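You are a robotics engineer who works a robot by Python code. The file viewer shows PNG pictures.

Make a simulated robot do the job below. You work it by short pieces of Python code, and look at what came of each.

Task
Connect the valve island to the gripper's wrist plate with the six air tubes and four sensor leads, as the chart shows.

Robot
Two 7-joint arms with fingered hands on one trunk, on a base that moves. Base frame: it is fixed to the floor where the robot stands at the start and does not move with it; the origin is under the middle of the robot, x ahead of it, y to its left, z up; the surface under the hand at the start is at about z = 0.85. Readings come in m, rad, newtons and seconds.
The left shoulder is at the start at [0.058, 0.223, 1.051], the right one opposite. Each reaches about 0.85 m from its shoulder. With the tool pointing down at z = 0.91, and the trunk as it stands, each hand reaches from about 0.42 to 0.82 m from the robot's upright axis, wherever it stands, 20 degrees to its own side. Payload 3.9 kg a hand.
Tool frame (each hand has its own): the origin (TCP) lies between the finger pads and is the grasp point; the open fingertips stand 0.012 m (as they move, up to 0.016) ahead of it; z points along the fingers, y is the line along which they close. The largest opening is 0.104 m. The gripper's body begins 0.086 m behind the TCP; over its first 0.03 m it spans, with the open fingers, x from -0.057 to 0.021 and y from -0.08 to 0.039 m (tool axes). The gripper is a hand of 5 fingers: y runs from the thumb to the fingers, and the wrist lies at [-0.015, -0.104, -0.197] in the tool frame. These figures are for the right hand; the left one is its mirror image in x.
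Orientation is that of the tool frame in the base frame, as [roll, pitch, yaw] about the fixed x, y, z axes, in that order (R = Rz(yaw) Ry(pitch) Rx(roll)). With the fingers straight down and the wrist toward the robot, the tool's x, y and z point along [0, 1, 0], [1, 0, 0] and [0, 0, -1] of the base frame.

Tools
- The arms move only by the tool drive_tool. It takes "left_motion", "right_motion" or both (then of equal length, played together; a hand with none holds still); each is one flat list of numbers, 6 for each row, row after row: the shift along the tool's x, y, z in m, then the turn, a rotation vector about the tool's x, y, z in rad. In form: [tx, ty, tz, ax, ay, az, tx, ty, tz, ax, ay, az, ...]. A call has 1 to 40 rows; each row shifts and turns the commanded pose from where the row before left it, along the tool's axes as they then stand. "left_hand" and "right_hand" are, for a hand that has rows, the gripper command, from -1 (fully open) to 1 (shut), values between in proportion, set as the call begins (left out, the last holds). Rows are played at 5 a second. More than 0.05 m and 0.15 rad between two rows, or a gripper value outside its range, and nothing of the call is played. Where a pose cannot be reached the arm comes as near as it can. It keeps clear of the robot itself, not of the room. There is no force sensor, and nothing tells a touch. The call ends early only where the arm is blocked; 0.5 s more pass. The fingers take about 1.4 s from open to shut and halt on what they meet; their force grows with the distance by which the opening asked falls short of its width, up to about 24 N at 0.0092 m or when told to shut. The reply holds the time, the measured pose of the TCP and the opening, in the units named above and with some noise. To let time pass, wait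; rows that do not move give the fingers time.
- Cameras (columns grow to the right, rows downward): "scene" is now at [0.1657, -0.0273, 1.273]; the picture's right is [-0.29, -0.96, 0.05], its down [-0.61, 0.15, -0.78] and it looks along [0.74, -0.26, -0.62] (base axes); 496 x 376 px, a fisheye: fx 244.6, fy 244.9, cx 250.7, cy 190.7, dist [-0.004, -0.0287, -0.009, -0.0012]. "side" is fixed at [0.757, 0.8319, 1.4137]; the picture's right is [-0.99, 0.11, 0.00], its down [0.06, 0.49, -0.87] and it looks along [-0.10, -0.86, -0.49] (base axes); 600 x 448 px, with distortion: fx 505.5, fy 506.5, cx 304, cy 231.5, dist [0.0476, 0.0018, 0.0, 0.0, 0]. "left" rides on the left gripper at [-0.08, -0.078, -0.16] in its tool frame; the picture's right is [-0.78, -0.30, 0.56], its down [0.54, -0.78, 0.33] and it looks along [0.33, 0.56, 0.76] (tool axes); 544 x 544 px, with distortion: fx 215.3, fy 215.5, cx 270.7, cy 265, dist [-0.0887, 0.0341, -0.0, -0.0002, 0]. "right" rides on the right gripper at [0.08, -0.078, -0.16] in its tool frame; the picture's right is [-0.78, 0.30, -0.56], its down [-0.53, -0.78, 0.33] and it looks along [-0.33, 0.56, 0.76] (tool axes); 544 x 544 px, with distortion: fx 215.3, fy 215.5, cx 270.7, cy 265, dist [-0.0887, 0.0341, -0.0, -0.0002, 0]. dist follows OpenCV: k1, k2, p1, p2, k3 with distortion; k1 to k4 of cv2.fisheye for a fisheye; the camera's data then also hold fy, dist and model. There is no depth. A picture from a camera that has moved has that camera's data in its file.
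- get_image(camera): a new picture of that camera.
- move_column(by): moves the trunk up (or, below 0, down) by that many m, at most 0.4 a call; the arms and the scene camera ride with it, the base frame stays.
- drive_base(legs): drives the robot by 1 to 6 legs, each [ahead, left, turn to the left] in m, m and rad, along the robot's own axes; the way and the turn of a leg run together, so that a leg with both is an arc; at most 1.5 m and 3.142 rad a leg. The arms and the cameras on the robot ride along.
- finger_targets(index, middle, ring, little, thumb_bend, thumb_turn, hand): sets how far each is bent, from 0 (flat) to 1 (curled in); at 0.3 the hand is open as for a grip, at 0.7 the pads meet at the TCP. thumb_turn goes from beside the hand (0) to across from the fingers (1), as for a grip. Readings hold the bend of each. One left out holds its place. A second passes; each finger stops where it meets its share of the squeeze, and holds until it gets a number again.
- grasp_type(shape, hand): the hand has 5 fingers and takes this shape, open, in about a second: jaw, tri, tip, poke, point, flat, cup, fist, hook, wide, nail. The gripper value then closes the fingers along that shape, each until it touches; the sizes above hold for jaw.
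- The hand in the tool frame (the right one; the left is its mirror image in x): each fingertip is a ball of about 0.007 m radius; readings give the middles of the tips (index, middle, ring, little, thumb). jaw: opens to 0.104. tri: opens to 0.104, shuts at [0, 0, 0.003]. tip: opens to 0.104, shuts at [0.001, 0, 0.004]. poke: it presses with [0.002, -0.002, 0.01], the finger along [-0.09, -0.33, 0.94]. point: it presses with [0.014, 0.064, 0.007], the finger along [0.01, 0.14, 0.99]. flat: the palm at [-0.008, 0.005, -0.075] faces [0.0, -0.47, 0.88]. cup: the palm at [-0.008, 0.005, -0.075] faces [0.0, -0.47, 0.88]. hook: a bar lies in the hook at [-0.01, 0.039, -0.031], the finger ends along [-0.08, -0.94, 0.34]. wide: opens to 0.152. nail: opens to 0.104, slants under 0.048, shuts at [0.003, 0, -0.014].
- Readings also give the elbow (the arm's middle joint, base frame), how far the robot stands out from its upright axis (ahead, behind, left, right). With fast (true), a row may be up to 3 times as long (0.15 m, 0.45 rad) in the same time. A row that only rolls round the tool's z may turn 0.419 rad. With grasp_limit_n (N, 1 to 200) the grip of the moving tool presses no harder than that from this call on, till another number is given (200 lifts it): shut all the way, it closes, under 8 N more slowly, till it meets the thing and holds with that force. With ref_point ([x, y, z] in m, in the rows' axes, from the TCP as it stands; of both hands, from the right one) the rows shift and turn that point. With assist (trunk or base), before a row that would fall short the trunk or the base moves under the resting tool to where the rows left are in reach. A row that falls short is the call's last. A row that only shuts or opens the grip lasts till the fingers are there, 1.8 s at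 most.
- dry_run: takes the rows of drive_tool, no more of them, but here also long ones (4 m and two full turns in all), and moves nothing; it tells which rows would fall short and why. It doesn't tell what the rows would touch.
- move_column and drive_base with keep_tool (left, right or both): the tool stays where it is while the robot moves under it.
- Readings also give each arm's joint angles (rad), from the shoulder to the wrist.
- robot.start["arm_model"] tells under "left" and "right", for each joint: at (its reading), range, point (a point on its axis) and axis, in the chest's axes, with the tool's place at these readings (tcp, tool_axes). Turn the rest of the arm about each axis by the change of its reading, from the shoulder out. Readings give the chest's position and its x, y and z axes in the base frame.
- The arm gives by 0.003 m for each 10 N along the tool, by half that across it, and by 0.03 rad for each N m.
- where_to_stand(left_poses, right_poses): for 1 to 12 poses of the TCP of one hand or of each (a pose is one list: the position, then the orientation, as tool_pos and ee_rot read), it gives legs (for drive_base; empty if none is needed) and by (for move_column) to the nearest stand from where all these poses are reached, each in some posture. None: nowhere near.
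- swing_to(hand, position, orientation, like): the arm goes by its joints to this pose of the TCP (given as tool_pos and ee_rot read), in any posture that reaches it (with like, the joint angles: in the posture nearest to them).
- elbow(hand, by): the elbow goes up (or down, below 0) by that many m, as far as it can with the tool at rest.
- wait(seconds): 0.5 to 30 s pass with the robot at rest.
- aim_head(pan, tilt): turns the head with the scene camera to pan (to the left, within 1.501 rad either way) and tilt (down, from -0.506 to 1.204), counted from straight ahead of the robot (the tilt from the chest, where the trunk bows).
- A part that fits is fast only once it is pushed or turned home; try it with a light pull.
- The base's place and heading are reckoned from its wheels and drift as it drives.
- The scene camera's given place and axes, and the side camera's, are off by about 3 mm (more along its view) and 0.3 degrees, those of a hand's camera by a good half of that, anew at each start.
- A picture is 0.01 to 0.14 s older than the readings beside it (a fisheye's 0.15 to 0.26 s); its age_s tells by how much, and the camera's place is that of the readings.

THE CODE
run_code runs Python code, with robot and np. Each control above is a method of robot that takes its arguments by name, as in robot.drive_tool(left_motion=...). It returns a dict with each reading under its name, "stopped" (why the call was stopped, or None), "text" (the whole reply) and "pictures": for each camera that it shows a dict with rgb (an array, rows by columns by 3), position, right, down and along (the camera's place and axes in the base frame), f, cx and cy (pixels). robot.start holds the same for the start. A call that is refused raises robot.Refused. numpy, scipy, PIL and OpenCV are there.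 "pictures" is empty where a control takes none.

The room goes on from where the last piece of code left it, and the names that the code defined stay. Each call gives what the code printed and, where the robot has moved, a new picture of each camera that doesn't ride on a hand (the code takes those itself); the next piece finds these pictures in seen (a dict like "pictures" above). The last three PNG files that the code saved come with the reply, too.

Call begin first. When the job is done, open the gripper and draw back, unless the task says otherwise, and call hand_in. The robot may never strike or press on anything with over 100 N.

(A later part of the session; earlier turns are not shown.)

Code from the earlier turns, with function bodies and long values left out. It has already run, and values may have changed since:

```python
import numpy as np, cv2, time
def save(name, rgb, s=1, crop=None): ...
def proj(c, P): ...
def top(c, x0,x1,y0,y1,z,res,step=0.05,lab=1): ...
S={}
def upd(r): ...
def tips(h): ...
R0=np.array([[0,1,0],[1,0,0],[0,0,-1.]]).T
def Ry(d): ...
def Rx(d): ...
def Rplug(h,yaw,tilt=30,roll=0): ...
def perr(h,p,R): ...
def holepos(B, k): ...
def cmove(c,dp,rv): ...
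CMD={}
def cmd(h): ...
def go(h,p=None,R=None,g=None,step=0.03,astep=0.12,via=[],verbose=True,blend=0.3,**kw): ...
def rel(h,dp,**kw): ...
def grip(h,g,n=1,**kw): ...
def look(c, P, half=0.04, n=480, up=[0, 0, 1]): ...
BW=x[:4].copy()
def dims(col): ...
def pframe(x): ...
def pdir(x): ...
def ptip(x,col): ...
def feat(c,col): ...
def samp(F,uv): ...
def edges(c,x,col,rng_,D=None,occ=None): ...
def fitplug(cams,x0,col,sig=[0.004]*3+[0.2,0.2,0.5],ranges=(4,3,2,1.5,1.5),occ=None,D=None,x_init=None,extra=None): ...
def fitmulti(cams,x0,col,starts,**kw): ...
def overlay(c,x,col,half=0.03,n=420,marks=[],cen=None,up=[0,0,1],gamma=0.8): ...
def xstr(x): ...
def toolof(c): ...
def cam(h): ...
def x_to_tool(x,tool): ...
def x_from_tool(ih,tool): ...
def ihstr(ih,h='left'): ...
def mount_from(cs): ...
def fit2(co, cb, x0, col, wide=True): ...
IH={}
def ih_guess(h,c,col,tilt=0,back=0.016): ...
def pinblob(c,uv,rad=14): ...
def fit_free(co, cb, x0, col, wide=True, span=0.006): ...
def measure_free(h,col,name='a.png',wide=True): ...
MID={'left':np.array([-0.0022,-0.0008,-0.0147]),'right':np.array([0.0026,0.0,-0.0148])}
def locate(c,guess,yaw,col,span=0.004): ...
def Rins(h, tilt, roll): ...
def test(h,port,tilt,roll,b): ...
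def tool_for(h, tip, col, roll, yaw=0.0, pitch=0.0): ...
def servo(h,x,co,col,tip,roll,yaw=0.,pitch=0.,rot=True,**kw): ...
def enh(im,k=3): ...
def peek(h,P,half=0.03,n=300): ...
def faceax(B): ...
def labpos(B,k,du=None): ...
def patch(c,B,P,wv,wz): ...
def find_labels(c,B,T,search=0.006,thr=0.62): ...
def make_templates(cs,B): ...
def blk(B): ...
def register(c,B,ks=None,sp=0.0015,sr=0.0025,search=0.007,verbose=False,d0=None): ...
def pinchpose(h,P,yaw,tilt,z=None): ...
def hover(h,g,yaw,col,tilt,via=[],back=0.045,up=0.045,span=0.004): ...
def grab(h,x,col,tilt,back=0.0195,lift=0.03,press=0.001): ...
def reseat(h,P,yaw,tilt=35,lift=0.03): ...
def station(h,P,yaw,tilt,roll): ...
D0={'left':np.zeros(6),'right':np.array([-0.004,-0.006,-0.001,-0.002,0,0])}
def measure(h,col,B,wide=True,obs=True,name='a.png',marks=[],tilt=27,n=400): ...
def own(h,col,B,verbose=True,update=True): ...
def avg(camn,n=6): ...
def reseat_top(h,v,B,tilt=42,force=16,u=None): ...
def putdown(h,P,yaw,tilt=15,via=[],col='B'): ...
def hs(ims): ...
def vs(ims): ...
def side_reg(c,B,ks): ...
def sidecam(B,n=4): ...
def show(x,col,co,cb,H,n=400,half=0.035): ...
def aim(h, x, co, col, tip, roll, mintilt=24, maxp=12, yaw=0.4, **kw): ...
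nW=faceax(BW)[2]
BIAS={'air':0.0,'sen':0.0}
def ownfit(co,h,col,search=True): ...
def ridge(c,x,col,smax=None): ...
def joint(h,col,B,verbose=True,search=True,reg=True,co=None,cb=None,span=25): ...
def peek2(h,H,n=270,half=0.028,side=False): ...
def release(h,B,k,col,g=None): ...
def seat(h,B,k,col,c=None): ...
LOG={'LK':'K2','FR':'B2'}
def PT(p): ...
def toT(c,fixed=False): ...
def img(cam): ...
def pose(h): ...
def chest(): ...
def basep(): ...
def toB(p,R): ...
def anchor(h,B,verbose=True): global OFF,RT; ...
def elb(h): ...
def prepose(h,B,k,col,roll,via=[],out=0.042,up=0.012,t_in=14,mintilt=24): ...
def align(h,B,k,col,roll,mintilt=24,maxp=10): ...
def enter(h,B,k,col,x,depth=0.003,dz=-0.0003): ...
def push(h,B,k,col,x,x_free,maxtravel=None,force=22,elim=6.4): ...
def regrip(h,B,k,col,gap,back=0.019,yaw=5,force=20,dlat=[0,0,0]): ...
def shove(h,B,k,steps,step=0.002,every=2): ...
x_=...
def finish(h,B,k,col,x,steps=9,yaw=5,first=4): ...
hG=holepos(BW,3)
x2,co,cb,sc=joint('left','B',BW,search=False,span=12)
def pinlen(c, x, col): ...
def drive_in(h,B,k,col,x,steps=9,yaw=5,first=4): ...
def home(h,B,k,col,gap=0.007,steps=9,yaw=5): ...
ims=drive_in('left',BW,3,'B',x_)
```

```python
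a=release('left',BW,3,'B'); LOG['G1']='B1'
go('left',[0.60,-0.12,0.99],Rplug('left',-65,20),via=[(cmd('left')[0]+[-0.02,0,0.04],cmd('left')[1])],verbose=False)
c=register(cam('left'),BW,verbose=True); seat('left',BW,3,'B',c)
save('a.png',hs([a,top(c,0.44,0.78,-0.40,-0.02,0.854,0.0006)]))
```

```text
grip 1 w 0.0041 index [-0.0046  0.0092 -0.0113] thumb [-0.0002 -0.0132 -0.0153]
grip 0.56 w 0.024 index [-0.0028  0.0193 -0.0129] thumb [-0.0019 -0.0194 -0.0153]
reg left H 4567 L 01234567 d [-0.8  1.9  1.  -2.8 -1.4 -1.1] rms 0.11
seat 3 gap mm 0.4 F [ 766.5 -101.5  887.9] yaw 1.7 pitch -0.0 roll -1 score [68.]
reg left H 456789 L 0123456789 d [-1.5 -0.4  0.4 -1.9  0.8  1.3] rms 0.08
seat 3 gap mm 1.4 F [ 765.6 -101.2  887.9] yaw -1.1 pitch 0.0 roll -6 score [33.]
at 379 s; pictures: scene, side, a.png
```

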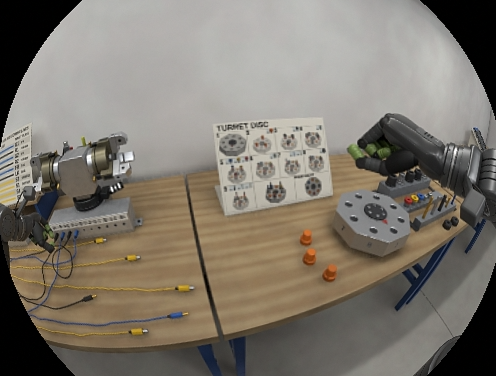

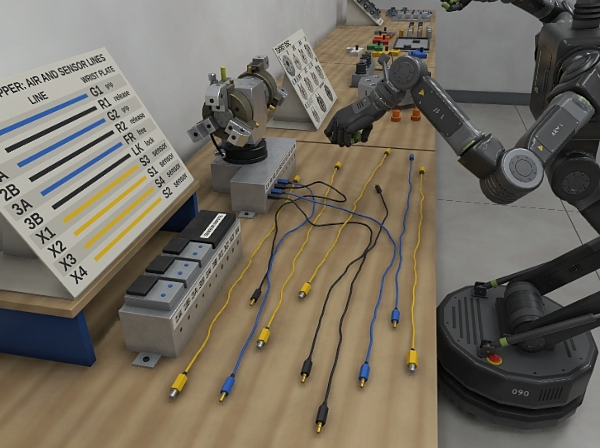

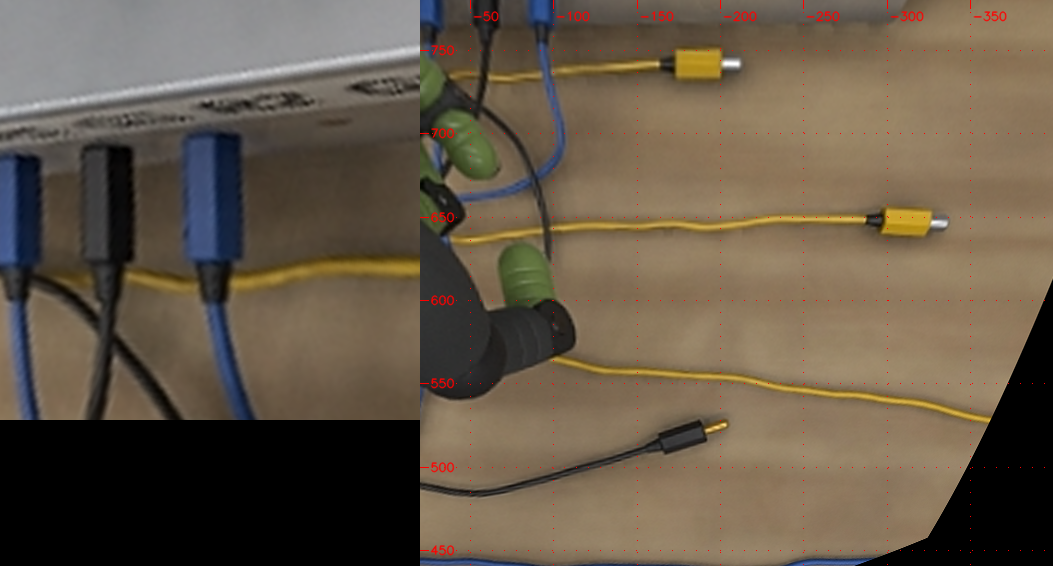

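```python
xy,sc=locate(c,[0.742,-0.200],-90,'Y'); print(xstr(xy),sc)
upd(robot.grasp_type(shape='point',hand='left')); print(S['left_fingertips'],S['left_bend'])
Rh=Rx(15)@Ry(-8)@R0; print(Rh.T)
ti=np.array(S['left_fingertips'][0])
Ph=np.array([0.7565,-0.186,0.859])
go('left',Ph+[-0.012,0,0.04]-Rh@ti,Rh,via=[(Ph+[-0.08,0,0.08]-Rh@ti,Rh)])
print(S['left_joint angles'],elb('left'),tips('left'))
c=register(cam('left'),BW,verbose=True); t=toolof(c); print('tip by camera',t[0]+t[1]@np.array(S['left_fingertips'][0]))
save('a.png',hs([look(c,Ph,0.07,450),look(sidecam(BW,2),Ph+[0,0,0.03],0.09,450)]))
```

```text
F [ 740.2 -200.5  856. ] yaw -91.1 pitch -0.0 roll 2 [46.3231]
[[-0.0133, 0.0656, -0.0012], [0.0101, -0.0077, -0.0522], [0.0244, -0.0109, -0.0577], [0.0372, -0.0111, -0.0626], [-0.0188, 0.0333, -0.0271]] [0.26, 0.96, 0.96, 0.96, 1.0, 0.6]
[[ 0.      0.9659  0.2588]
 [ 0.9903 -0.036   0.1344]
 [ 0.1392  0.2563 -0.9565]]
left at [ 0.6811 -0.1699  0.8918] err [ 1.4  0.5 -0.7] [-0.1  0.2 -0. ] w 0.0002
[0.99, 0.648, -0.714, 1.534, 0.436, -1.332, 0.419] [ 0.295 -0.064  0.977] [[ 0.7438 -0.1855  0.8964]
 [ 0.6665 -0.1752  0.9488]
 [ 0.663  -0.1622  0.9564]
 [ 0.6617 -0.1507  0.9643]
 [ 0.7086 -0.196   0.9167]]
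reg left H 46789 L 6789 d [-2.   0.6  0.7 -1.2 -1.9  0.3] rms 0.09
tip by camera [ 0.7422 -0.1864  0.8975]
at 384 s; pictures: scene, side, a.png
```

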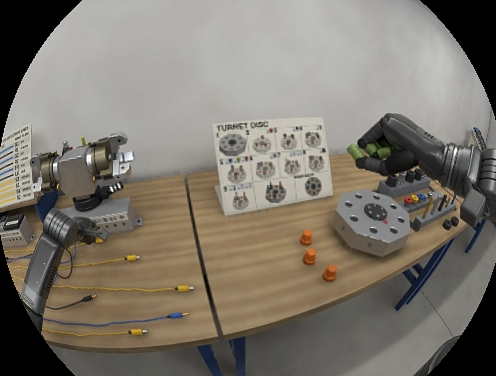

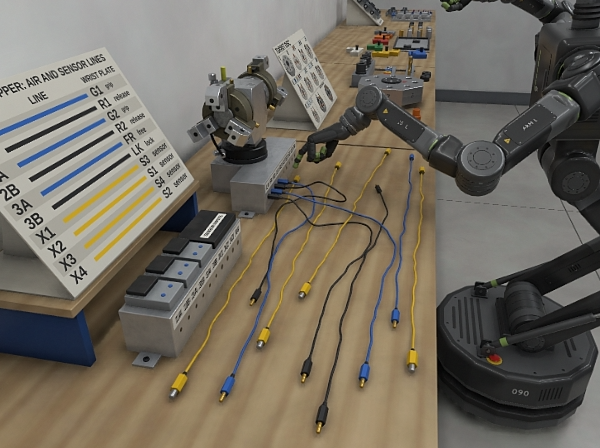

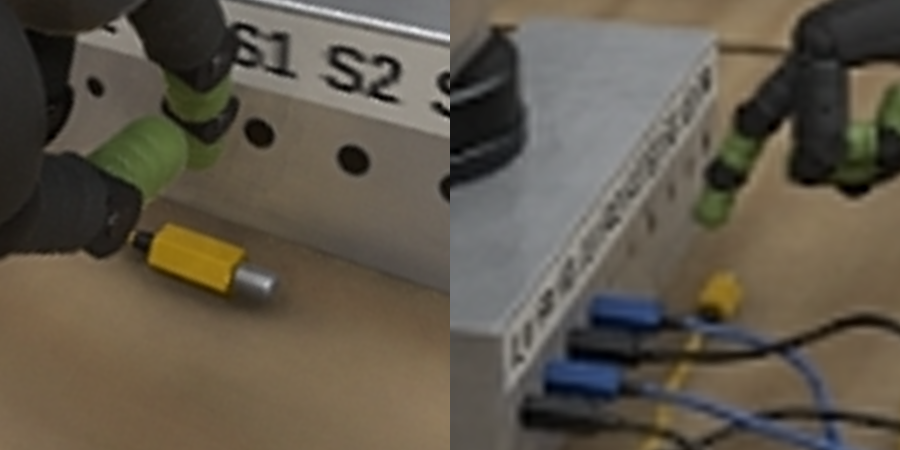

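```python
rel('left',[0.0135,0.003,-0.018],step=0.006,verbose=False)
rel('left',[0,0,-0.019],step=0.004); print(tips('left')[0])
a=look(cam('left'),Ph,0.07,400)
rel('left',[-0.05,-0.008,0],step=0.005); b=look(cam('left'),Ph-[0.04,0,0],0.07,400)
rel('left',[0.004,0,0.05],step=0.012,verbose=False)
go('left',[0.60,-0.12,0.99],Rplug('left',-65,20),verbose=False)
upd(robot.grasp_type(shape='nail',hand='left')); grip('left',0.44)
c=register(cam('left'),BW,verbose=True)
save('a.png',hs([a,b,top(c,0.58,0.78,-0.36,-0.06,0.856,0.0005)]))
```

```text
left at [ 0.6922 -0.1689  0.8539] err [-1.4 -1.6 -1.4] [-0.1  0.  -0. ] w 0.0002
[ 0.7549 -0.1845  0.8586]
left at [ 0.6429 -0.1763  0.855 ] err [-0.8 -1.  -0.3] [-0.1  0.  -0. ] w 0.0002
grip 0.44 w 0.0293 index [-0.002   0.021  -0.0139] thumb [-0.0022 -0.0218 -0.015 ]
reg left H 456789 L 0123456789 d [ 0.1  0.3  1.5 -0.3 -1.1  0.4] rms 0.07
at 395 s; pictures: scene, side, a.png
```

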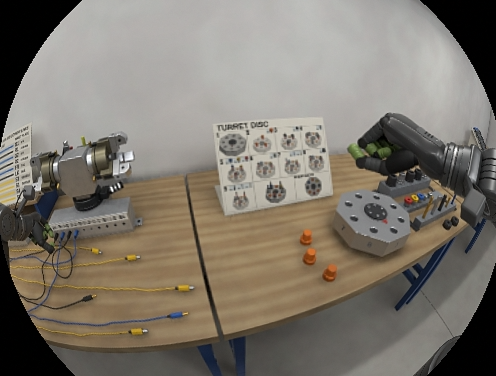

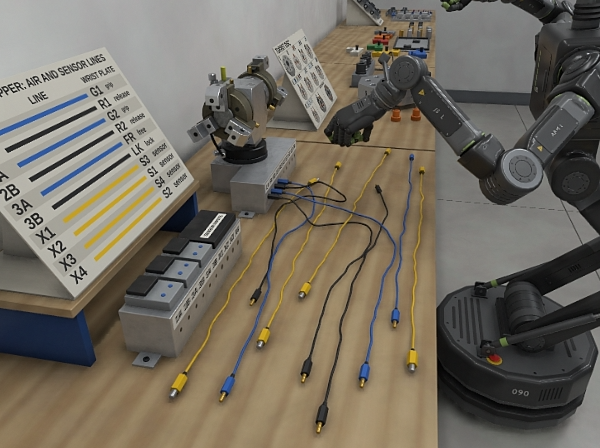

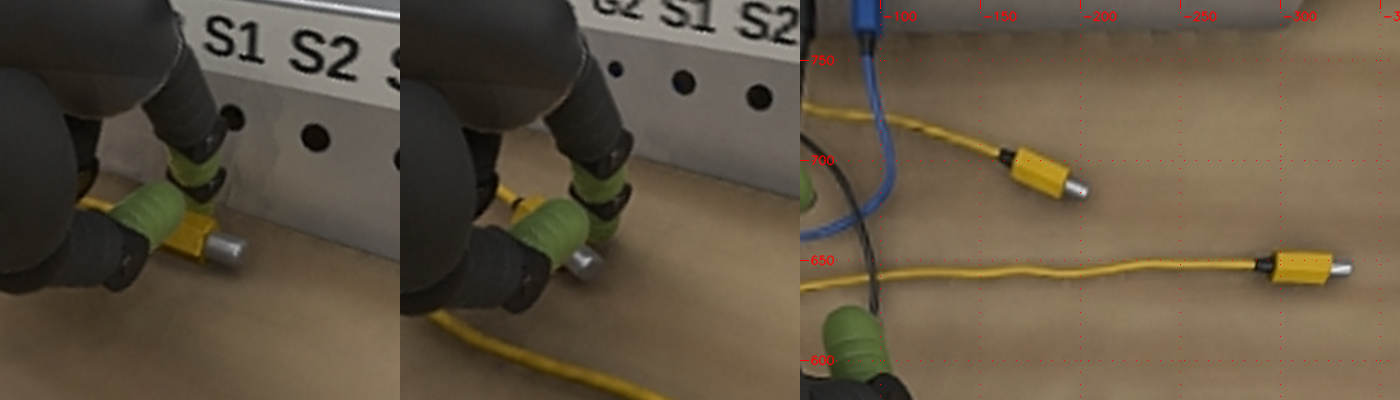

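```python
xy,sc=locate(c,[0.688,-0.193],-113,'Y'); print(xstr(xy),sc)
P=xy[:3]-pdir(xy)*0.014
p,R=pinchpose('left',P,-97,12)
go('left',p+[0,-0.01,0.05],R,verbose=False); go('left',p+[0,0,0.02],R,step=0.01,verbose=False,blend=0.5)
a=look(cam('left'),P,0.05,330,up=[0,-1,0])
go('left',p,R,step=0.005,blend=0); b=look(cam('left'),P,0.05,330,up=[0,-1,0])
grip('left',1,grasp_limit_n=5); rel('left',[0,-0.003,0.012],step=0.006); c_=look(cam('left'),P+[0,0,0.012],0.05,330,up=[0,-1,0])
save('a.png',hs([a,b,c_]))
```

```text
F [ 688.1 -192.9  856. ] yaw -114.1 pitch -0.0 roll 1 [46.8705]
left at [ 0.6944 -0.1817  0.8437] err [-0.1 -0.6  0.5] [0.1 0.1 0. ] w 0.0293
grip 1 w 0.0111 index [-0.0038  0.0123 -0.0128] thumb [-0.0028 -0.0158 -0.0153]
left at [ 0.6939 -0.1836  0.8554] err [-0.6  0.5  0.2] [0.1 0.1 0. ] w 0.0098
at 403 s; pictures: scene, side, a.png
```

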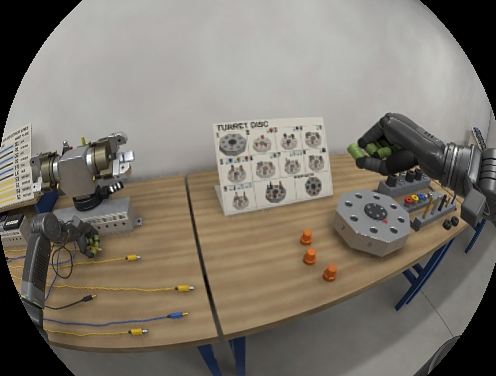

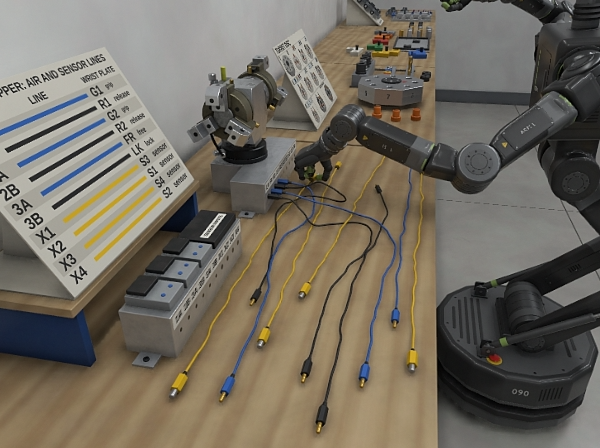

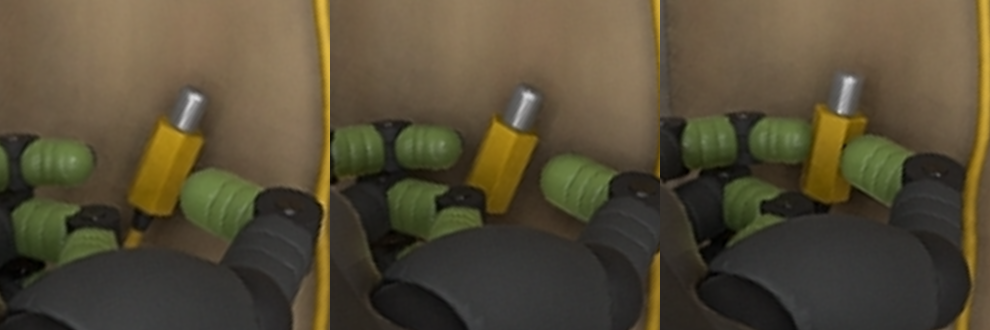

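```python
p,R=pinchpose('left',[0.695,-0.245],-90,12)
go('left',p+[0,0,0.012],R,step=0.012,verbose=False); go('left',p+[0,0,0.002],R,step=0.005,verbose=False,blend=0)
grip('left',0.44); rel('left',[0,0,0.04],step=0.012,verbose=False)
def do_pick(h,g,yaw,col,tilt=24,via=[],span=0.004,up=0.05,lift=0.035,force=11,back=0.020):
    xb,sc,c=hover(h,g,yaw,col,tilt,via=via,up=up,span=span)
    i0=[overlay(c,xb,col,0.036,300,up=pdir(xb))]
    if sc<(45 if col!='Y' else 30): print('plug not found'); return False,i0
    i0+=[cv2.resize(i,(300,300)) for i in grab(h,xb,col,tilt,back=back,press=0.0,lift=lift)]
    if S[h+'_grip_width']<0.003: print('missed'); return False,i0
    grip(h,1,n=2,grasp_limit_n=force); return True,i0
ok,i0=do_pick('left',[0.523,-0.191],-72,'K'); i0=[hs(i0)]
if ok:
    prepose('left',BW,4,'K',-18,via=[station('left',[0.60,-0.17,0.925],-45,24,-5)],up=0.016)
    x_,ims=align('left',BW,4,'K',-18); i0.append(hs(ims))
save('a.png',vs(i0))
```

```text
grip 0.44 w 0.0293 index [-0.0018  0.0225 -0.0142] thumb [-0.0016 -0.0217 -0.015 ]
plug F [ 522.8 -189.6  855. ] yaw -71.8 pitch -0.2 roll 3 score [91.]
down err [0.7 0.3 0.2] tips z [856.3 857.6]
grip 1 w 0.0082 index [-0.0038  0.0103 -0.0138] thumb [-0.0034 -0.0141 -0.0153]
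held w 0.0075
grip 1 w 0.0062 index [-0.0043  0.009  -0.0131] thumb [-0.003  -0.0134 -0.0145]
q [0.969, 0.298, -0.592, 1.223, -0.408, -1.773, 1.792] elbow [ 0.332 -0.164  0.945]
reg left H 45678 L 01234567 d [-1.7  0.9  1.4 -2.1 -1.2 -0.3] rms 0.05
  F [ 710.2 -131.2  901.7] yaw -6.8 pitch 16.3 roll 20 score 74 ridge 41 at 3.0 in hand F [-20.5  -3.5  -5.8] tilt 6.6 side -1.6 w 0.0058
tip-hole [-42.7  -1.7  17.9]
tip-hole [-18.2   0.4   0.9] in hand F [-20.3  -3.3  -5.3] tilt 8.5 side -1.2 [78. 33.]
reg: nothing found
  F [ 747.4 -131.4  884.8] yaw -0.4 pitch 6.8 roll 19 score 81 ridge 40 at 1.5 in hand F [-20.3  -3.1  -4.9] tilt 9.7 side -0.2 w 0.0058
tip-hole [-4.9 -0.3 -1.4]
at 424 s; pictures: scene, side, a.png
```

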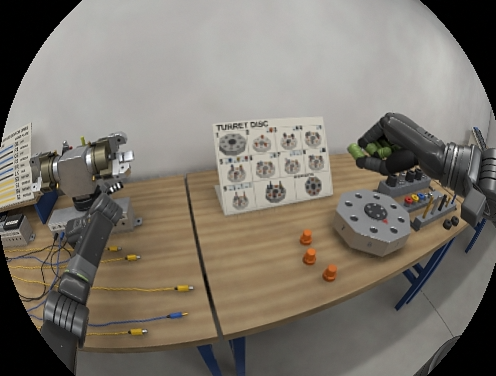

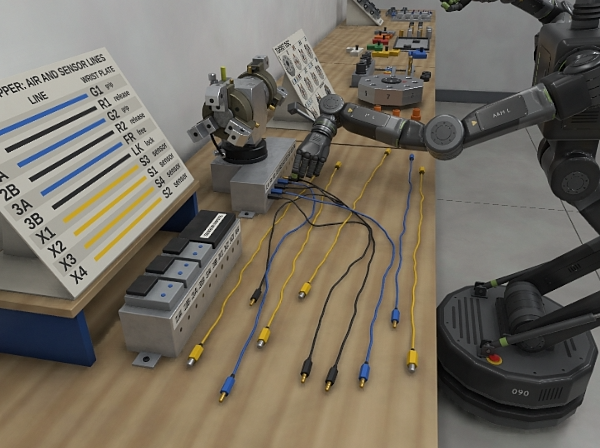

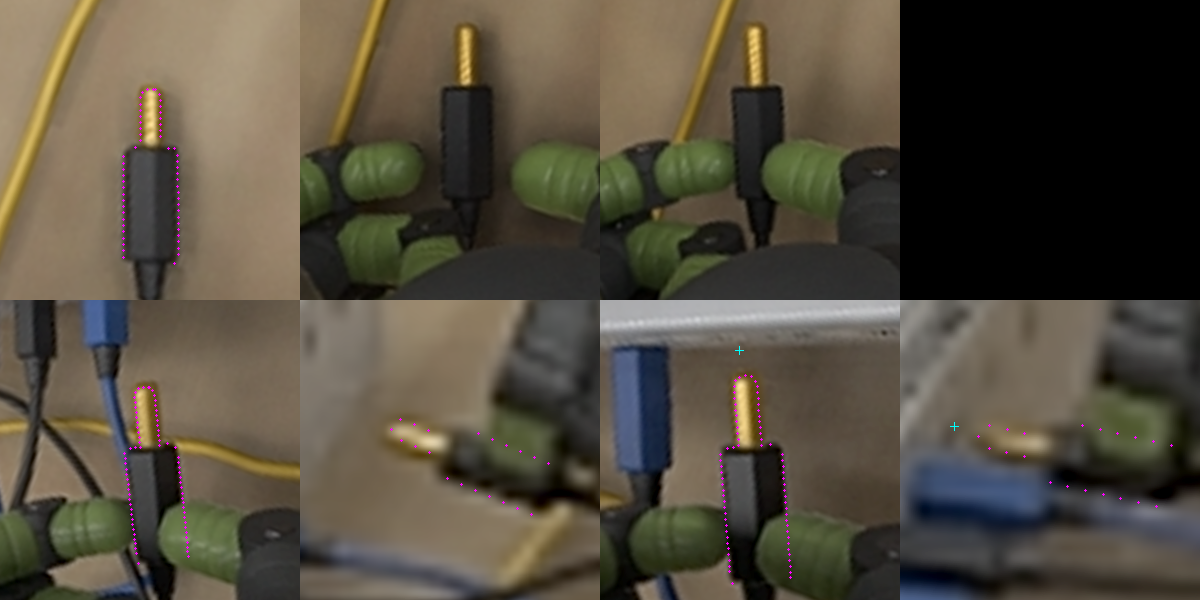

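```python
lib18 = r'''
COLS={'W':list('KBKBKBYYYY'),'V':list('BKBKBKYYYY')}
NB={}; LASTD={}
def nb_fit(c,B,kn,x0=None):
    H=holepos(B,kn); col=COLS[blk(B)][kn]; n=faceax(B)[2]
    xs=np.r_[H,B[3],0,0.] if x0 is None else x0
    r=H-c['position']; r/=np.linalg.norm(r); e=np.cross(r,n); e/=np.linalg.norm(e)
    hold=lambda z: np.array([(z[:3]-xs[:3])@r/0.00003])
    st=[np.r_[e*a,0,0,ro] for a in (-0.0015,0,0.0015) for ro in ((0,0.5) if x0 is None else (0,))]
    return fitmulti([c],xs,col,st,sig=[0.0015,0.002,0.002]+([0.03,0.01,0.5] if x0 is None else [0.003,0.003,0.01]),ranges=(2.5,1.5,1.5),extra=hold)
def reg_near(h,B,kn=None,verbose=True):
    raw=cam(h); c=register(raw,B,verbose=verbose,d0=LASTD.get(h,D0[h]),sp=0.0012,sr=0.002)
    good=c['n']>=7 and c['rms']<0.14 and len(c['holes'])+len(c['labels'])>=7
    if kn is None or not 0<=kn<=9:
        if good: LASTD[h]=c['d']
        return c
    if good:
        LASTD[h]=c['d']; x,sc=nb_fit(c,B,kn)
        if sc[0]>20: NB[(blk(B),kn)]=x
        return c
    d=LASTD.get(h,D0[h]); c=dict(cmove(raw,d[:3],d[3:])); c['n']=0; ref=NB.get((blk(B),kn))
    if ref is None: return c
    x,sc=nb_fit(c,B,kn,ref); sh=ref[:3]-x[:3]
    if verbose: print(' neighbour shift',np.round(sh*1000,1),'score',np.round(sc))
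    if sc[0]>12: c=cmove(c,sh,np.zeros(3))
    return c
def regrip(h,B,k,col,gap,back=0.019,yaw=5,force=20,tilt=28,roll=-18):
    H=holepos(B,k); n=faceax(B)[2]
    grip(h,0.6 if col!='Y' else 0.52)
    p,R=pose(h); pc,Rc=cmd(h); m=p+R@MID[h]; mc=pc+Rc@MID[h]
    Rn=Rplug(h,np.degrees(B[3])+(yaw if h=='left' else -yaw),tilt,-roll if h=='left' else roll); dp=n*((H-n*(gap+back)-m)@n)
    go(h,mc+dp-Rn@MID[h],Rn,step=0.004,astep=0.05,blend=0,verbose=False)
    c=cam(h); a=look(c,H-n*0.016,0.03,260,up=[1,0,0])
    grip(h,1,n=2,grasp_limit_n=force)
    return [a]
'''
open('lib18.py','w').write(lib18); exec(lib18)
hR=holepos(BW,4)
rel('left',[-0.018,0,0.001],step=0.008,verbose=False)
co=reg_near('left',BW,3); print(NB)
x_,co,cb,sc=joint('left','K',BW,search=False,span=10,co=co); print((ptip(x_,'K')-hR)*1000); i1=show(x_,'K',co,cb,hR,300)
rel('left',hR-nW*0.006-ptip(x_,'K'),step=0.005,verbose=False)
co=reg_near('left',BW,3)
x_,co,cb,sc=joint('left','K',BW,search=False,span=10,co=co); print((ptip(x_,'K')-hR)*1000); i1+=show(x_,'K',co,cb,hR,300)
save('a.png',hs(i1+[overlay(co,NB[('W',3)],'B',0.03,300,up=[1,0,0])]))
```

```text
reg left H 45678 L 1234567 d [-1.4  1.2  0.9 -1.6 -0.4 -2.2] rms 0.17
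{}
  F [ 729.5 -131.7  885. ] yaw -0.7 pitch 7.7 roll 20 score 79 ridge 36 at -1.0 in hand F [-20.8  -3.2  -5.1] tilt 8.7 side -0.4 w 0.0058
[-22.8183  -0.6708  -0.9258]
reg: nothing found
  F [ 746.1 -131.7  887.2] yaw -1.3 pitch 7.8 roll 19 score 82 ridge 28 at -0.5 in hand F [-20.6  -3.3  -5.2] tilt 8.4 side -0.8 w 0.0058
[-6.2209 -0.7919  1.3349]
Traceback (most recent call last):
  File "code72", line 46, in <module>
    save('a.png',hs(i1+[overlay(co,NB[('W',3)],'B',0.03,300,up=[1,0,0])]))
                                   ~~^^^^^^^^^
KeyError: ('W', 3)
at 426 s; pictures: scene, side
```

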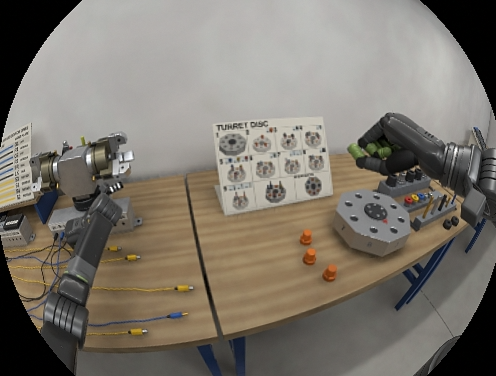

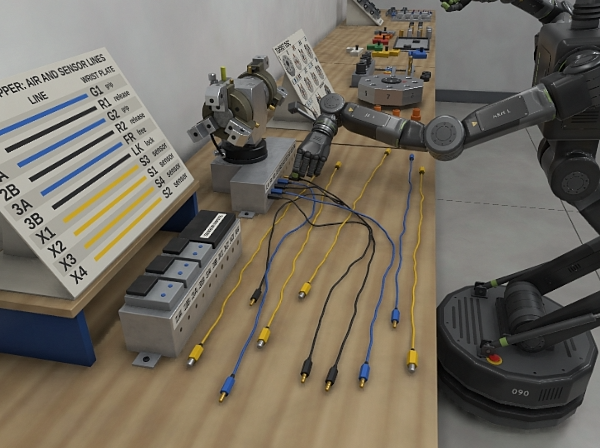

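```python
exec(open('lib18.py').read().replace("c['rms']<0.14","c['rms']<0.19"))
rel('left',[-0.028,0,0.001],step=0.008,verbose=False)
co=reg_near('left',BW,3); print(xstr(NB[('W',3)]),holepos(BW,3)*1000)
x_,co,cb,sc=joint('left','K',BW,search=False,span=10,co=co); print((ptip(x_,'K')-hR)*1000); i1=[overlay(co,NB[('W',3)],'B',0.03,300,up=[1,0,0])]
rel('left',hR-nW*0.006-ptip(x_,'K'),step=0.005,verbose=False)
co=reg_near('left',BW,3)
x_,co,cb,sc=joint('left','K',BW,search=False,span=10,co=co); print((ptip(x_,'K')-hR)*1000); i1+=show(x_,'K',co,cb,hR,300)
save('a.png',hs(i1+[overlay(co,NB[('W',3)],'B',0.03,300,up=[1,0,0])]))
```

```text
reg left H 45678 L 01234567 d [-1.   1.5  2.  -2.9 -0.8 -1. ] rms 0.06
F [ 766.5 -101.2  887.9] yaw 2.0 pitch 0.0 roll 15 [ 766.9397 -101.2456  887.934 ]
  F [ 716.  -130.5  887.9] yaw -1.3 pitch 8.1 roll 19 score 70 ridge 37 at 0.0 in hand F [-20.3  -3.3  -5.3] tilt 8.3 side -0.7 w 0.0058
[-36.3058   0.4033   2.0803]
reg: nothing found
 neighbour shift [-1.1 -0.7 -0.8] score [66.]
  F [ 746.7 -131.5  886.3] yaw -2.2 pitch 9.2 roll 19 score 78 ridge 31 at -1.5 in hand F [-20.1  -3.5  -5.8] tilt 6.8 side -1.1 w 0.0058
[-5.6595 -0.7929  0.7767]
at 429 s; pictures: scene, side, a.png
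```

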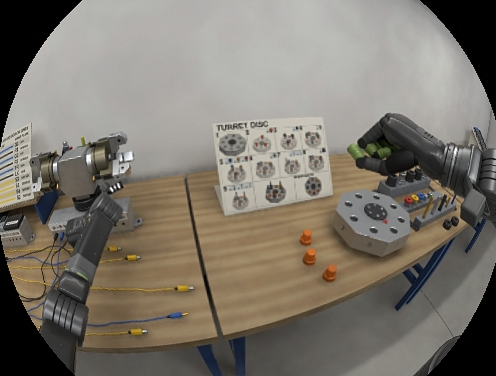

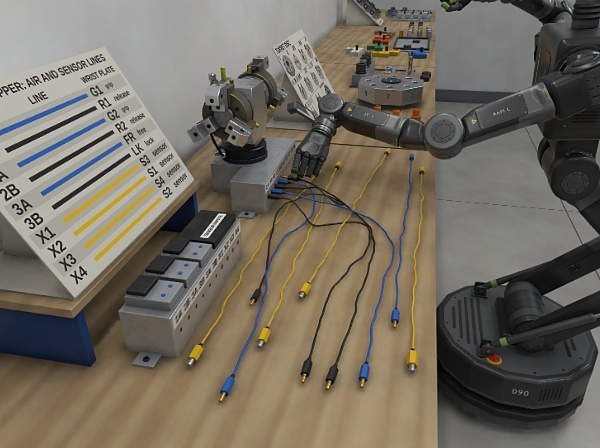

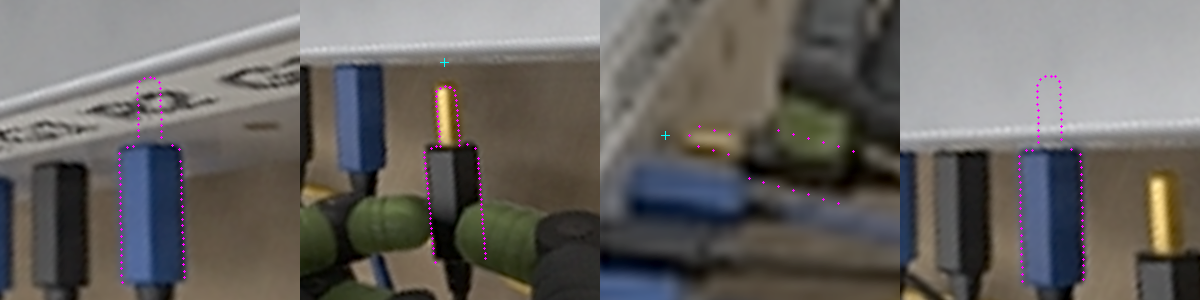

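```python
lib19 = r'''
def kn_of(h,B,k): return k-1 if blk(B)=='W' else KNV(k)
def align(h,B,k,col,roll,mintilt=24,maxp=10):
    H=holepos(B,k); n=faceax(B)[2]; ims=[]; yaw=np.degrees(B[3]); kn=kn_of(h,B,k); smin=40 if col!='Y' else 25
    x,co,cb,sc=joint(h,col,B,co=reg_near(h,B,kn)); print('tip-hole',np.round((ptip(x,col)-H)*1000,1)); ims+=show(x,col,co,cb,H,300,0.035)
    if sc[0]<smin or sc[1]<12: print('weak fit'); return None,ims
    aim(h,x,co,col,H-n*0.020+[0,0,0.002],roll,mintilt,maxp,yaw)
    x,co,cb,sc=joint(h,col,B,search=True,span=15,verbose=False,co=reg_near(h,B,kn,False)); print('tip-hole',np.round((ptip(x,col)-H)*1000,1),ihstr(IH[h],h),np.round(sc))
    if sc[0]<smin or sc[1]<12: print('weak fit'); return None,ims+show(x,col,co,cb,H,300,0.035)
    rel(h,H-n*0.006-ptip(x,col),step=0.005,verbose=False)
    x,co,cb,sc=joint(h,col,B,search=False,span=10,co=reg_near(h,B,kn)); print('tip-hole',np.round((ptip(x,col)-H)*1000,1)); ims+=show(x,col,co,cb,H,300,0.03)
    return x,ims
def where(h,B,k,col,search=False):
    co=reg_near(h,B,kn_of(h,B,k),False); fam,sc,tl,m=ownfit(co,h,col,search); d=IH[h][1][:,0]
    A=np.radians(np.arange(-15,15.1,0.5)); xs=[fam(a) for a in A]; j=np.argmax([x_to_tool(q,tl)[1][:,0]@d for q in xs]); return xs[j],co,sc
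def enter(h,B,k,col,x,depth=0.003,dz=-0.0003):
    H=holepos(B,k); n=faceax(B)[2]; e=H+[0,0,dz]-ptip(x,col); lat=e-n*(e@n)
    rel(h,lat+n*0.003,step=0.003,verbose=False); rel(h,n*(e@n-0.003+depth+0.0005),step=0.002,verbose=False)
    x2,co,sc=where(h,B,k,col)
    print('entered: tip-hole',np.round((ptip(x2,col)-H)*1000,1),'err',np.round(perr(h,*CMD[h])[0],1))
    return x2,[overlay(co,x2,col,0.03,260,marks=[H],up=[1,0,0])]
def finish(h,B,k,col,x,roll=-18,steps=8,first=4,auto=True):
    H=holepos(B,k); n=faceax(B)[2]
    x2,ims=enter(h,B,k,col,x); dep=(ptip(x2,col)-H)@n; lat=np.linalg.norm((ptip(x2,col)-H)-n*dep)
    if dep<0.0007 or lat>0.003: print('NOT IN'); return False,ims
    ims+=drive_in(h,B,k,col,x,first=first)
    x3,co,sc=where(h,B,k,col,True); gap=(H-x3[:3])@n; print('gap now %.1f'%(gap*1000),'score',round(sc))
    if gap>dims(col)['Lp']-0.0055 or not auto: return False,ims
    ims+=regrip(h,B,k,col,max(gap,0.003),roll=roll)+shove(h,B,k,steps,every=4)
    return True,ims
'''
open('lib19.py','w').write(lib19); exec(lib19)
ok,ims=finish('left',BW,4,'K',x_)
if ok: ims.append(cv2.resize(release('left',BW,4,'K'),(260,260))); LOG['R2']='K3'
save('a.png',hs(ims))
```

```text
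entered: tip-hole [-0.1 -0.6  1.1] err [-2.4  0.8 -0.3]
NOT IN
at 432 s; pictures: scene, side, a.png
```

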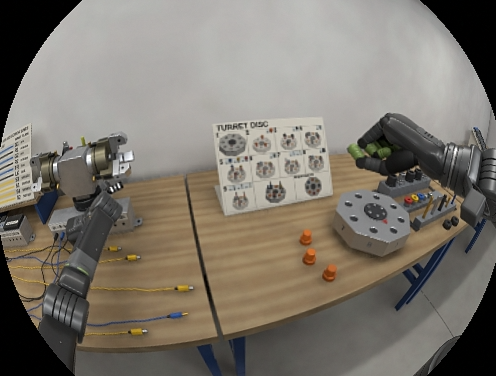

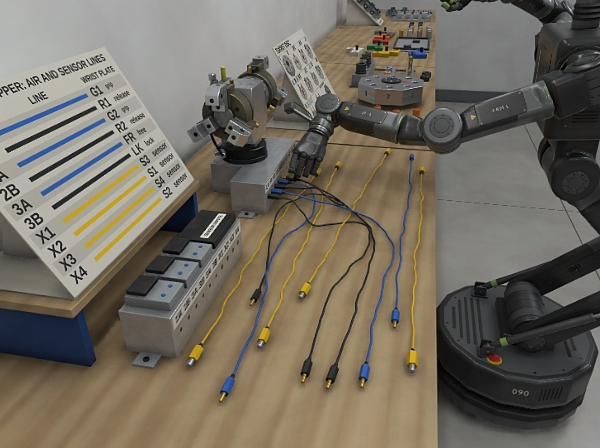

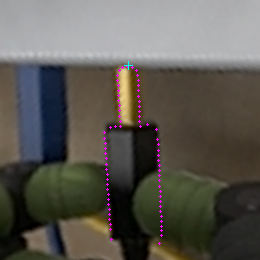

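```python
x2,co,cb,sc=joint('left','K',BW,search=False,span=12,co=reg_near('left',BW,3)); print((ptip(x2,'K')-hR)*1000)
i1=[overlay(cb,None,'K',0.025,400,marks=[hR,holepos(BW,5),ptip(x2,'K')],cen=hR-[0.008,0,0])]
rel('left',-nW*0.005,step=0.003,verbose=False)
x2,co,cb,sc=joint('left','K',BW,search=False,span=12,co=reg_near('left',BW,3)); print((ptip(x2,'K')-hR)*1000)
i1+=[overlay(cb,None,'K',0.025,400,marks=[hR,holepos(BW,5),ptip(x2,'K')],cen=hR-[0.008,0,0]),overlay(co,x2,'K',0.025,400,marks=[hR],up=[1,0,0])]
save('a.png',hs(i1))
```

```text
reg: nothing found
 neighbour shift [ 0.9 -0.9 -1. ] score [53.]
  F [ 752.2 -130.1  886.1] yaw -0.4 pitch 4.7 roll 17 score 70 ridge 30 at 4.5 in hand F [-16.5  -3.3  -5.4] tilt 11.7 side -0.9 w 0.0055
[-0.0181  1.0185 -0.5919]
reg: nothing found
 neighbour shift [-0.8 -0.5 -0.6] score [62.]
  F [ 748.9 -129.   885.8] yaw 2.9 pitch 5.6 roll 19 score 75 ridge 50 at 1.5 in hand F [-17.8  -2.6  -5. ] tilt 11.8 side 2.5 w 0.0055
[-3.3852  2.9865 -0.7162]
at 433 s; pictures: scene, side, a.png
```

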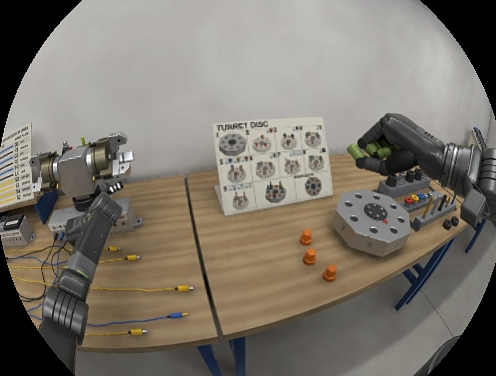

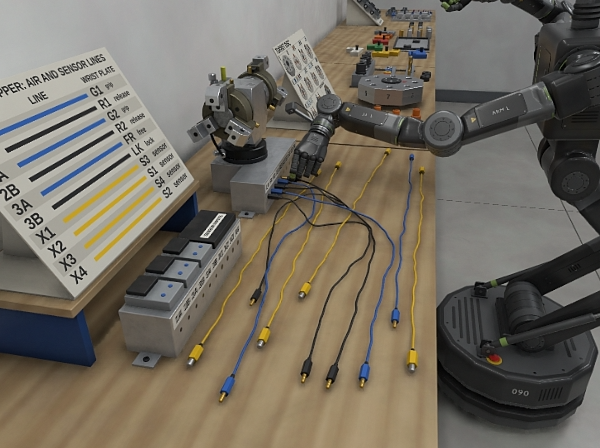

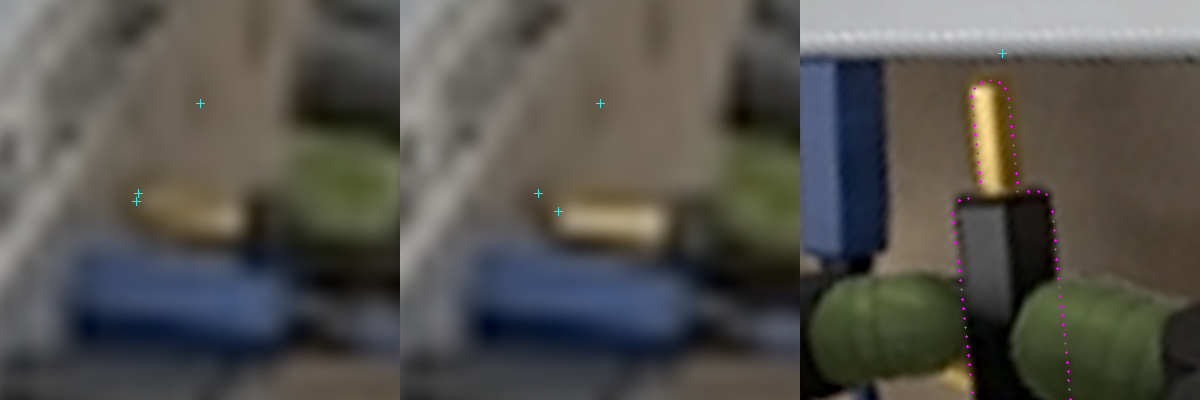

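```python
lib20 = r'''
BIAS['air']=0.0004
ACC={}
SG=np.arange(-0.2,0.9,0.005)
def track(h,B,k,col,search=False,side=True,verbose=True):
    H=holepos(B,k); co=reg_near(h,B,kn_of(h,B,k),False)
    fam,sc,tl,m=ownfit(co,h,col,search); x0=fam(0.)
    sig=np.r_[proj(co,ptip(x0,col)),proj(co,x0[:3])]; r=x0[:3]-co['position']; r/=np.linalg.norm(r)
    A=np.radians(np.arange(-24,24.1,0.75)); xs=[fam(a) for a in A]; s=np.array([pdir(x)@r for x in xs]); o=np.argsort(s)
    acc=ACC.get(h); n=np.array([sig[1]-sig[3],sig[2]-sig[0]]); n/=np.linalg.norm(n); cb=None
    if acc is None or abs((sig[:2]-acc['sig'][:2])@n)>0.7 or np.linalg.norm(sig[2:]-acc['sig'][2:])>1.2: acc=dict(v=np.zeros(len(SG)),n=0,sig=sig); side=True
    own_=None
    if side:
        cb=sidecam(B); v=np.array([ridge(cb,x,col) for x in xs]); acc['v']=acc['v']+np.interp(SG,s[o],v[o],left=-10,right=-10); acc['n']+=1; own_=np.degrees(A[v.argmax()])
    ACC[h]=acc; vv=cv2.GaussianBlur(acc['v'][None],(0,0),3)[0]/acc['n']; sb=SG[vv.argmax()]; a=np.interp(sb,s[o],A[o]); x=fam(a); IH[h]=x_to_tool(x,tl)
    if verbose: print(' tip-hole',np.round((ptip(x,col)-H)*1000,1),'yaw %.1f pitch %.1f'%tuple(np.degrees(x[3:5])),ihstr(IH[h],h)[8:],'sc %d rg %d n %d'%(sc,vv.max(),acc['n']),'this %+.1f'%(own_-np.degrees(a)) if side else '','reg',co['n'])
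    return x,co,cb,(sc,vv.max())
def align(h,B,k,col,roll,mintilt=24,maxp=10):
    H=holepos(B,k); n=faceax(B)[2]; ims=[]; yaw=np.degrees(B[3]); smin=40 if col!='Y' else 25; ACC.pop(h,None)
    x,co,cb,sc=track(h,B,k,col,True); ims+=show(x,col,co,cb,H,260,0.035)
    if sc[0]<smin or sc[1]<12: print('weak fit'); return None,ims
    aim(h,x,co,col,H-n*0.030+[0,0,0.003],roll,mintilt,maxp,yaw); ACC.pop(h,None)
    x,co,cb,sc=track(h,B,k,col,True)
    if sc[0]<smin or sc[1]<12: print('weak fit'); return None,ims+show(x,col,co,cb,H,260,0.035)
    return close_in(h,B,k,col,x,ims)
def close_in(h,B,k,col,x,ims=[],outs=((0.018,0.0015),(0.012,0.0007),(0.007,0.),(0.003,0.))):
    H=holepos(B,k); n=faceax(B)[2]
    for out,dz in outs:
        rel(h,H-n*out+[0,0,dz]-ptip(x,col),step=0.005,verbose=False); x,co,cb,sc=track(h,B,k,col)
    return x,ims+show(x,col,co,cb,H,260,0.028)
def enter(h,B,k,col,x,depth=0.003):
    H=holepos(B,k); n=faceax(B)[2]
    for it in range(3):
        e=H-ptip(x,col); lat=e-n*(e@n)
        if np.linalg.norm(lat)<0.00055: break
        rel(h,lat-n*0.003,step=0.004,verbose=False); rel(h,n*(e@n),step=0.004,verbose=False); x,co,cb,sc=track(h,B,k,col)
    e=H-ptip(x,col); lat=e-n*(e@n)
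    rel(h,lat*0.5+n*(e@n+depth),step=0.002,verbose=False)
    x2,co,sc=where(h,B,k,col)
    print('entered: tip-hole',np.round((ptip(x2,col)-H)*1000,1),'err',np.round(perr(h,*CMD[h])[0],1))
    return x2,[overlay(co,x2,col,0.03,260,marks=[H],up=[1,0,0])]
'''
open('lib20.py','w').write(lib20); exec(lib20)
rel('left',-nW*0.02+[0,-0.002,0.001],step=0.006,verbose=False); ACC.clear()
x_,co,cb,sc=track('left',BW,4,'K',True)
x_,ims=close_in('left',BW,4,'K',x_)
ok,i2=finish('left',BW,4,'K',x_)
if ok: i2.append(cv2.resize(release('left',BW,4,'K'),(260,260))); LOG['R2']='K3'
save('a.png',vs([hs(ims),hs(i2)]))
```

```text
tip-hole [-22.6   0.5  -0.5] yaw 3.4 pitch 5.5 F [-18.   -2.7  -4.9] tilt 12.1 side 2.9 sc 74 rg 44 n 1 this -0.1 reg 11
 tip-hole [-17.4  -1.3   2.8] yaw 3.7 pitch 5.2 F [-18.4  -2.7  -4.7] tilt 12.4 side 3.2 sc 69 rg 39 n 2 this +0.3 reg 0
 tip-hole [-12.7   0.8  -0.3] yaw 3.6 pitch 5.2 F [-18.3  -2.7  -4.7] tilt 12.2 side 3.0 sc 75 rg 39 n 3 this +0.3 reg 0
 tip-hole [-6.4 -0.3 -0.5] yaw 3.5 pitch 5.5 F [-18.4  -2.7  -4.7] tilt 12.2 side 3.0 sc 75 rg 39 n 4 this -0.7 reg 0
 tip-hole [-3.9 -0.5  1. ] yaw 3.3 pitch 4.7 F [-18.3  -2.7  -4.6] tilt 12.7 side 2.6 sc 78 rg 37 n 5 this +2.7 reg 0
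 tip-hole [-3.6  0.9 -0.9] yaw 3.3 pitch 4.3 F [-18.1  -2.7  -4.5] tilt 13.1 side 2.6 sc 75 rg 37 n 6 this +0.4 reg 0
 tip-hole [-3.7 -0.3  0.4] yaw 3.7 pitch 4.5 F [-17.5  -2.7  -4.7] tilt 13.2 side 2.9 sc 73 rg 36 n 7 this -0.2 reg 0
entered: tip-hole [5.9 0.4 0.4] err [-2.  -0.9 -1.5]
grip 1 w 0.0047 index [-0.0045  0.0081 -0.0126] thumb [-0.002  -0.0135 -0.0155]
lag,thumb offset [(2.4, 2.5), (1.5, 2.5), (3.4, 3.2), (3.0, 3.2)]
gap now 5.7 score 47
grip 0.6 w 0.0213 index [-0.0035  0.0182 -0.0148] thumb [-0.0019 -0.0191 -0.0148]
grip 1 w 0.0043 index [-0.0048  0.0078 -0.0134] thumb [-0.0022 -0.014  -0.014 ]
lag,thumb offset [(2.8, 2.6), (3.7, 3.7), (5.2, 3.7), (6.1, 4.3), (3.4, 3.6), (1.7, 0.2), (3.5, 0.2), (5.0, 0.2)]
grip 1 w 0.0045 index [-0.0039  0.0086 -0.0127] thumb [-0.0031 -0.0137 -0.0146]
grip 0.56 w 0.0236 index [-0.0022  0.0188 -0.0146] thumb [-0.0016 -0.0185 -0.0145]
reg left H 5678 L 012345678 d [-0.9  0.7  1.3 -4.  -3.5 -0.8] rms 0.14
seat 4 gap mm -0.2 F [ 767.3 -131.3  887.9] yaw 1.1 pitch 0.0 roll 14 score [71.]
at 464 s; pictures: scene, side, a.png
```

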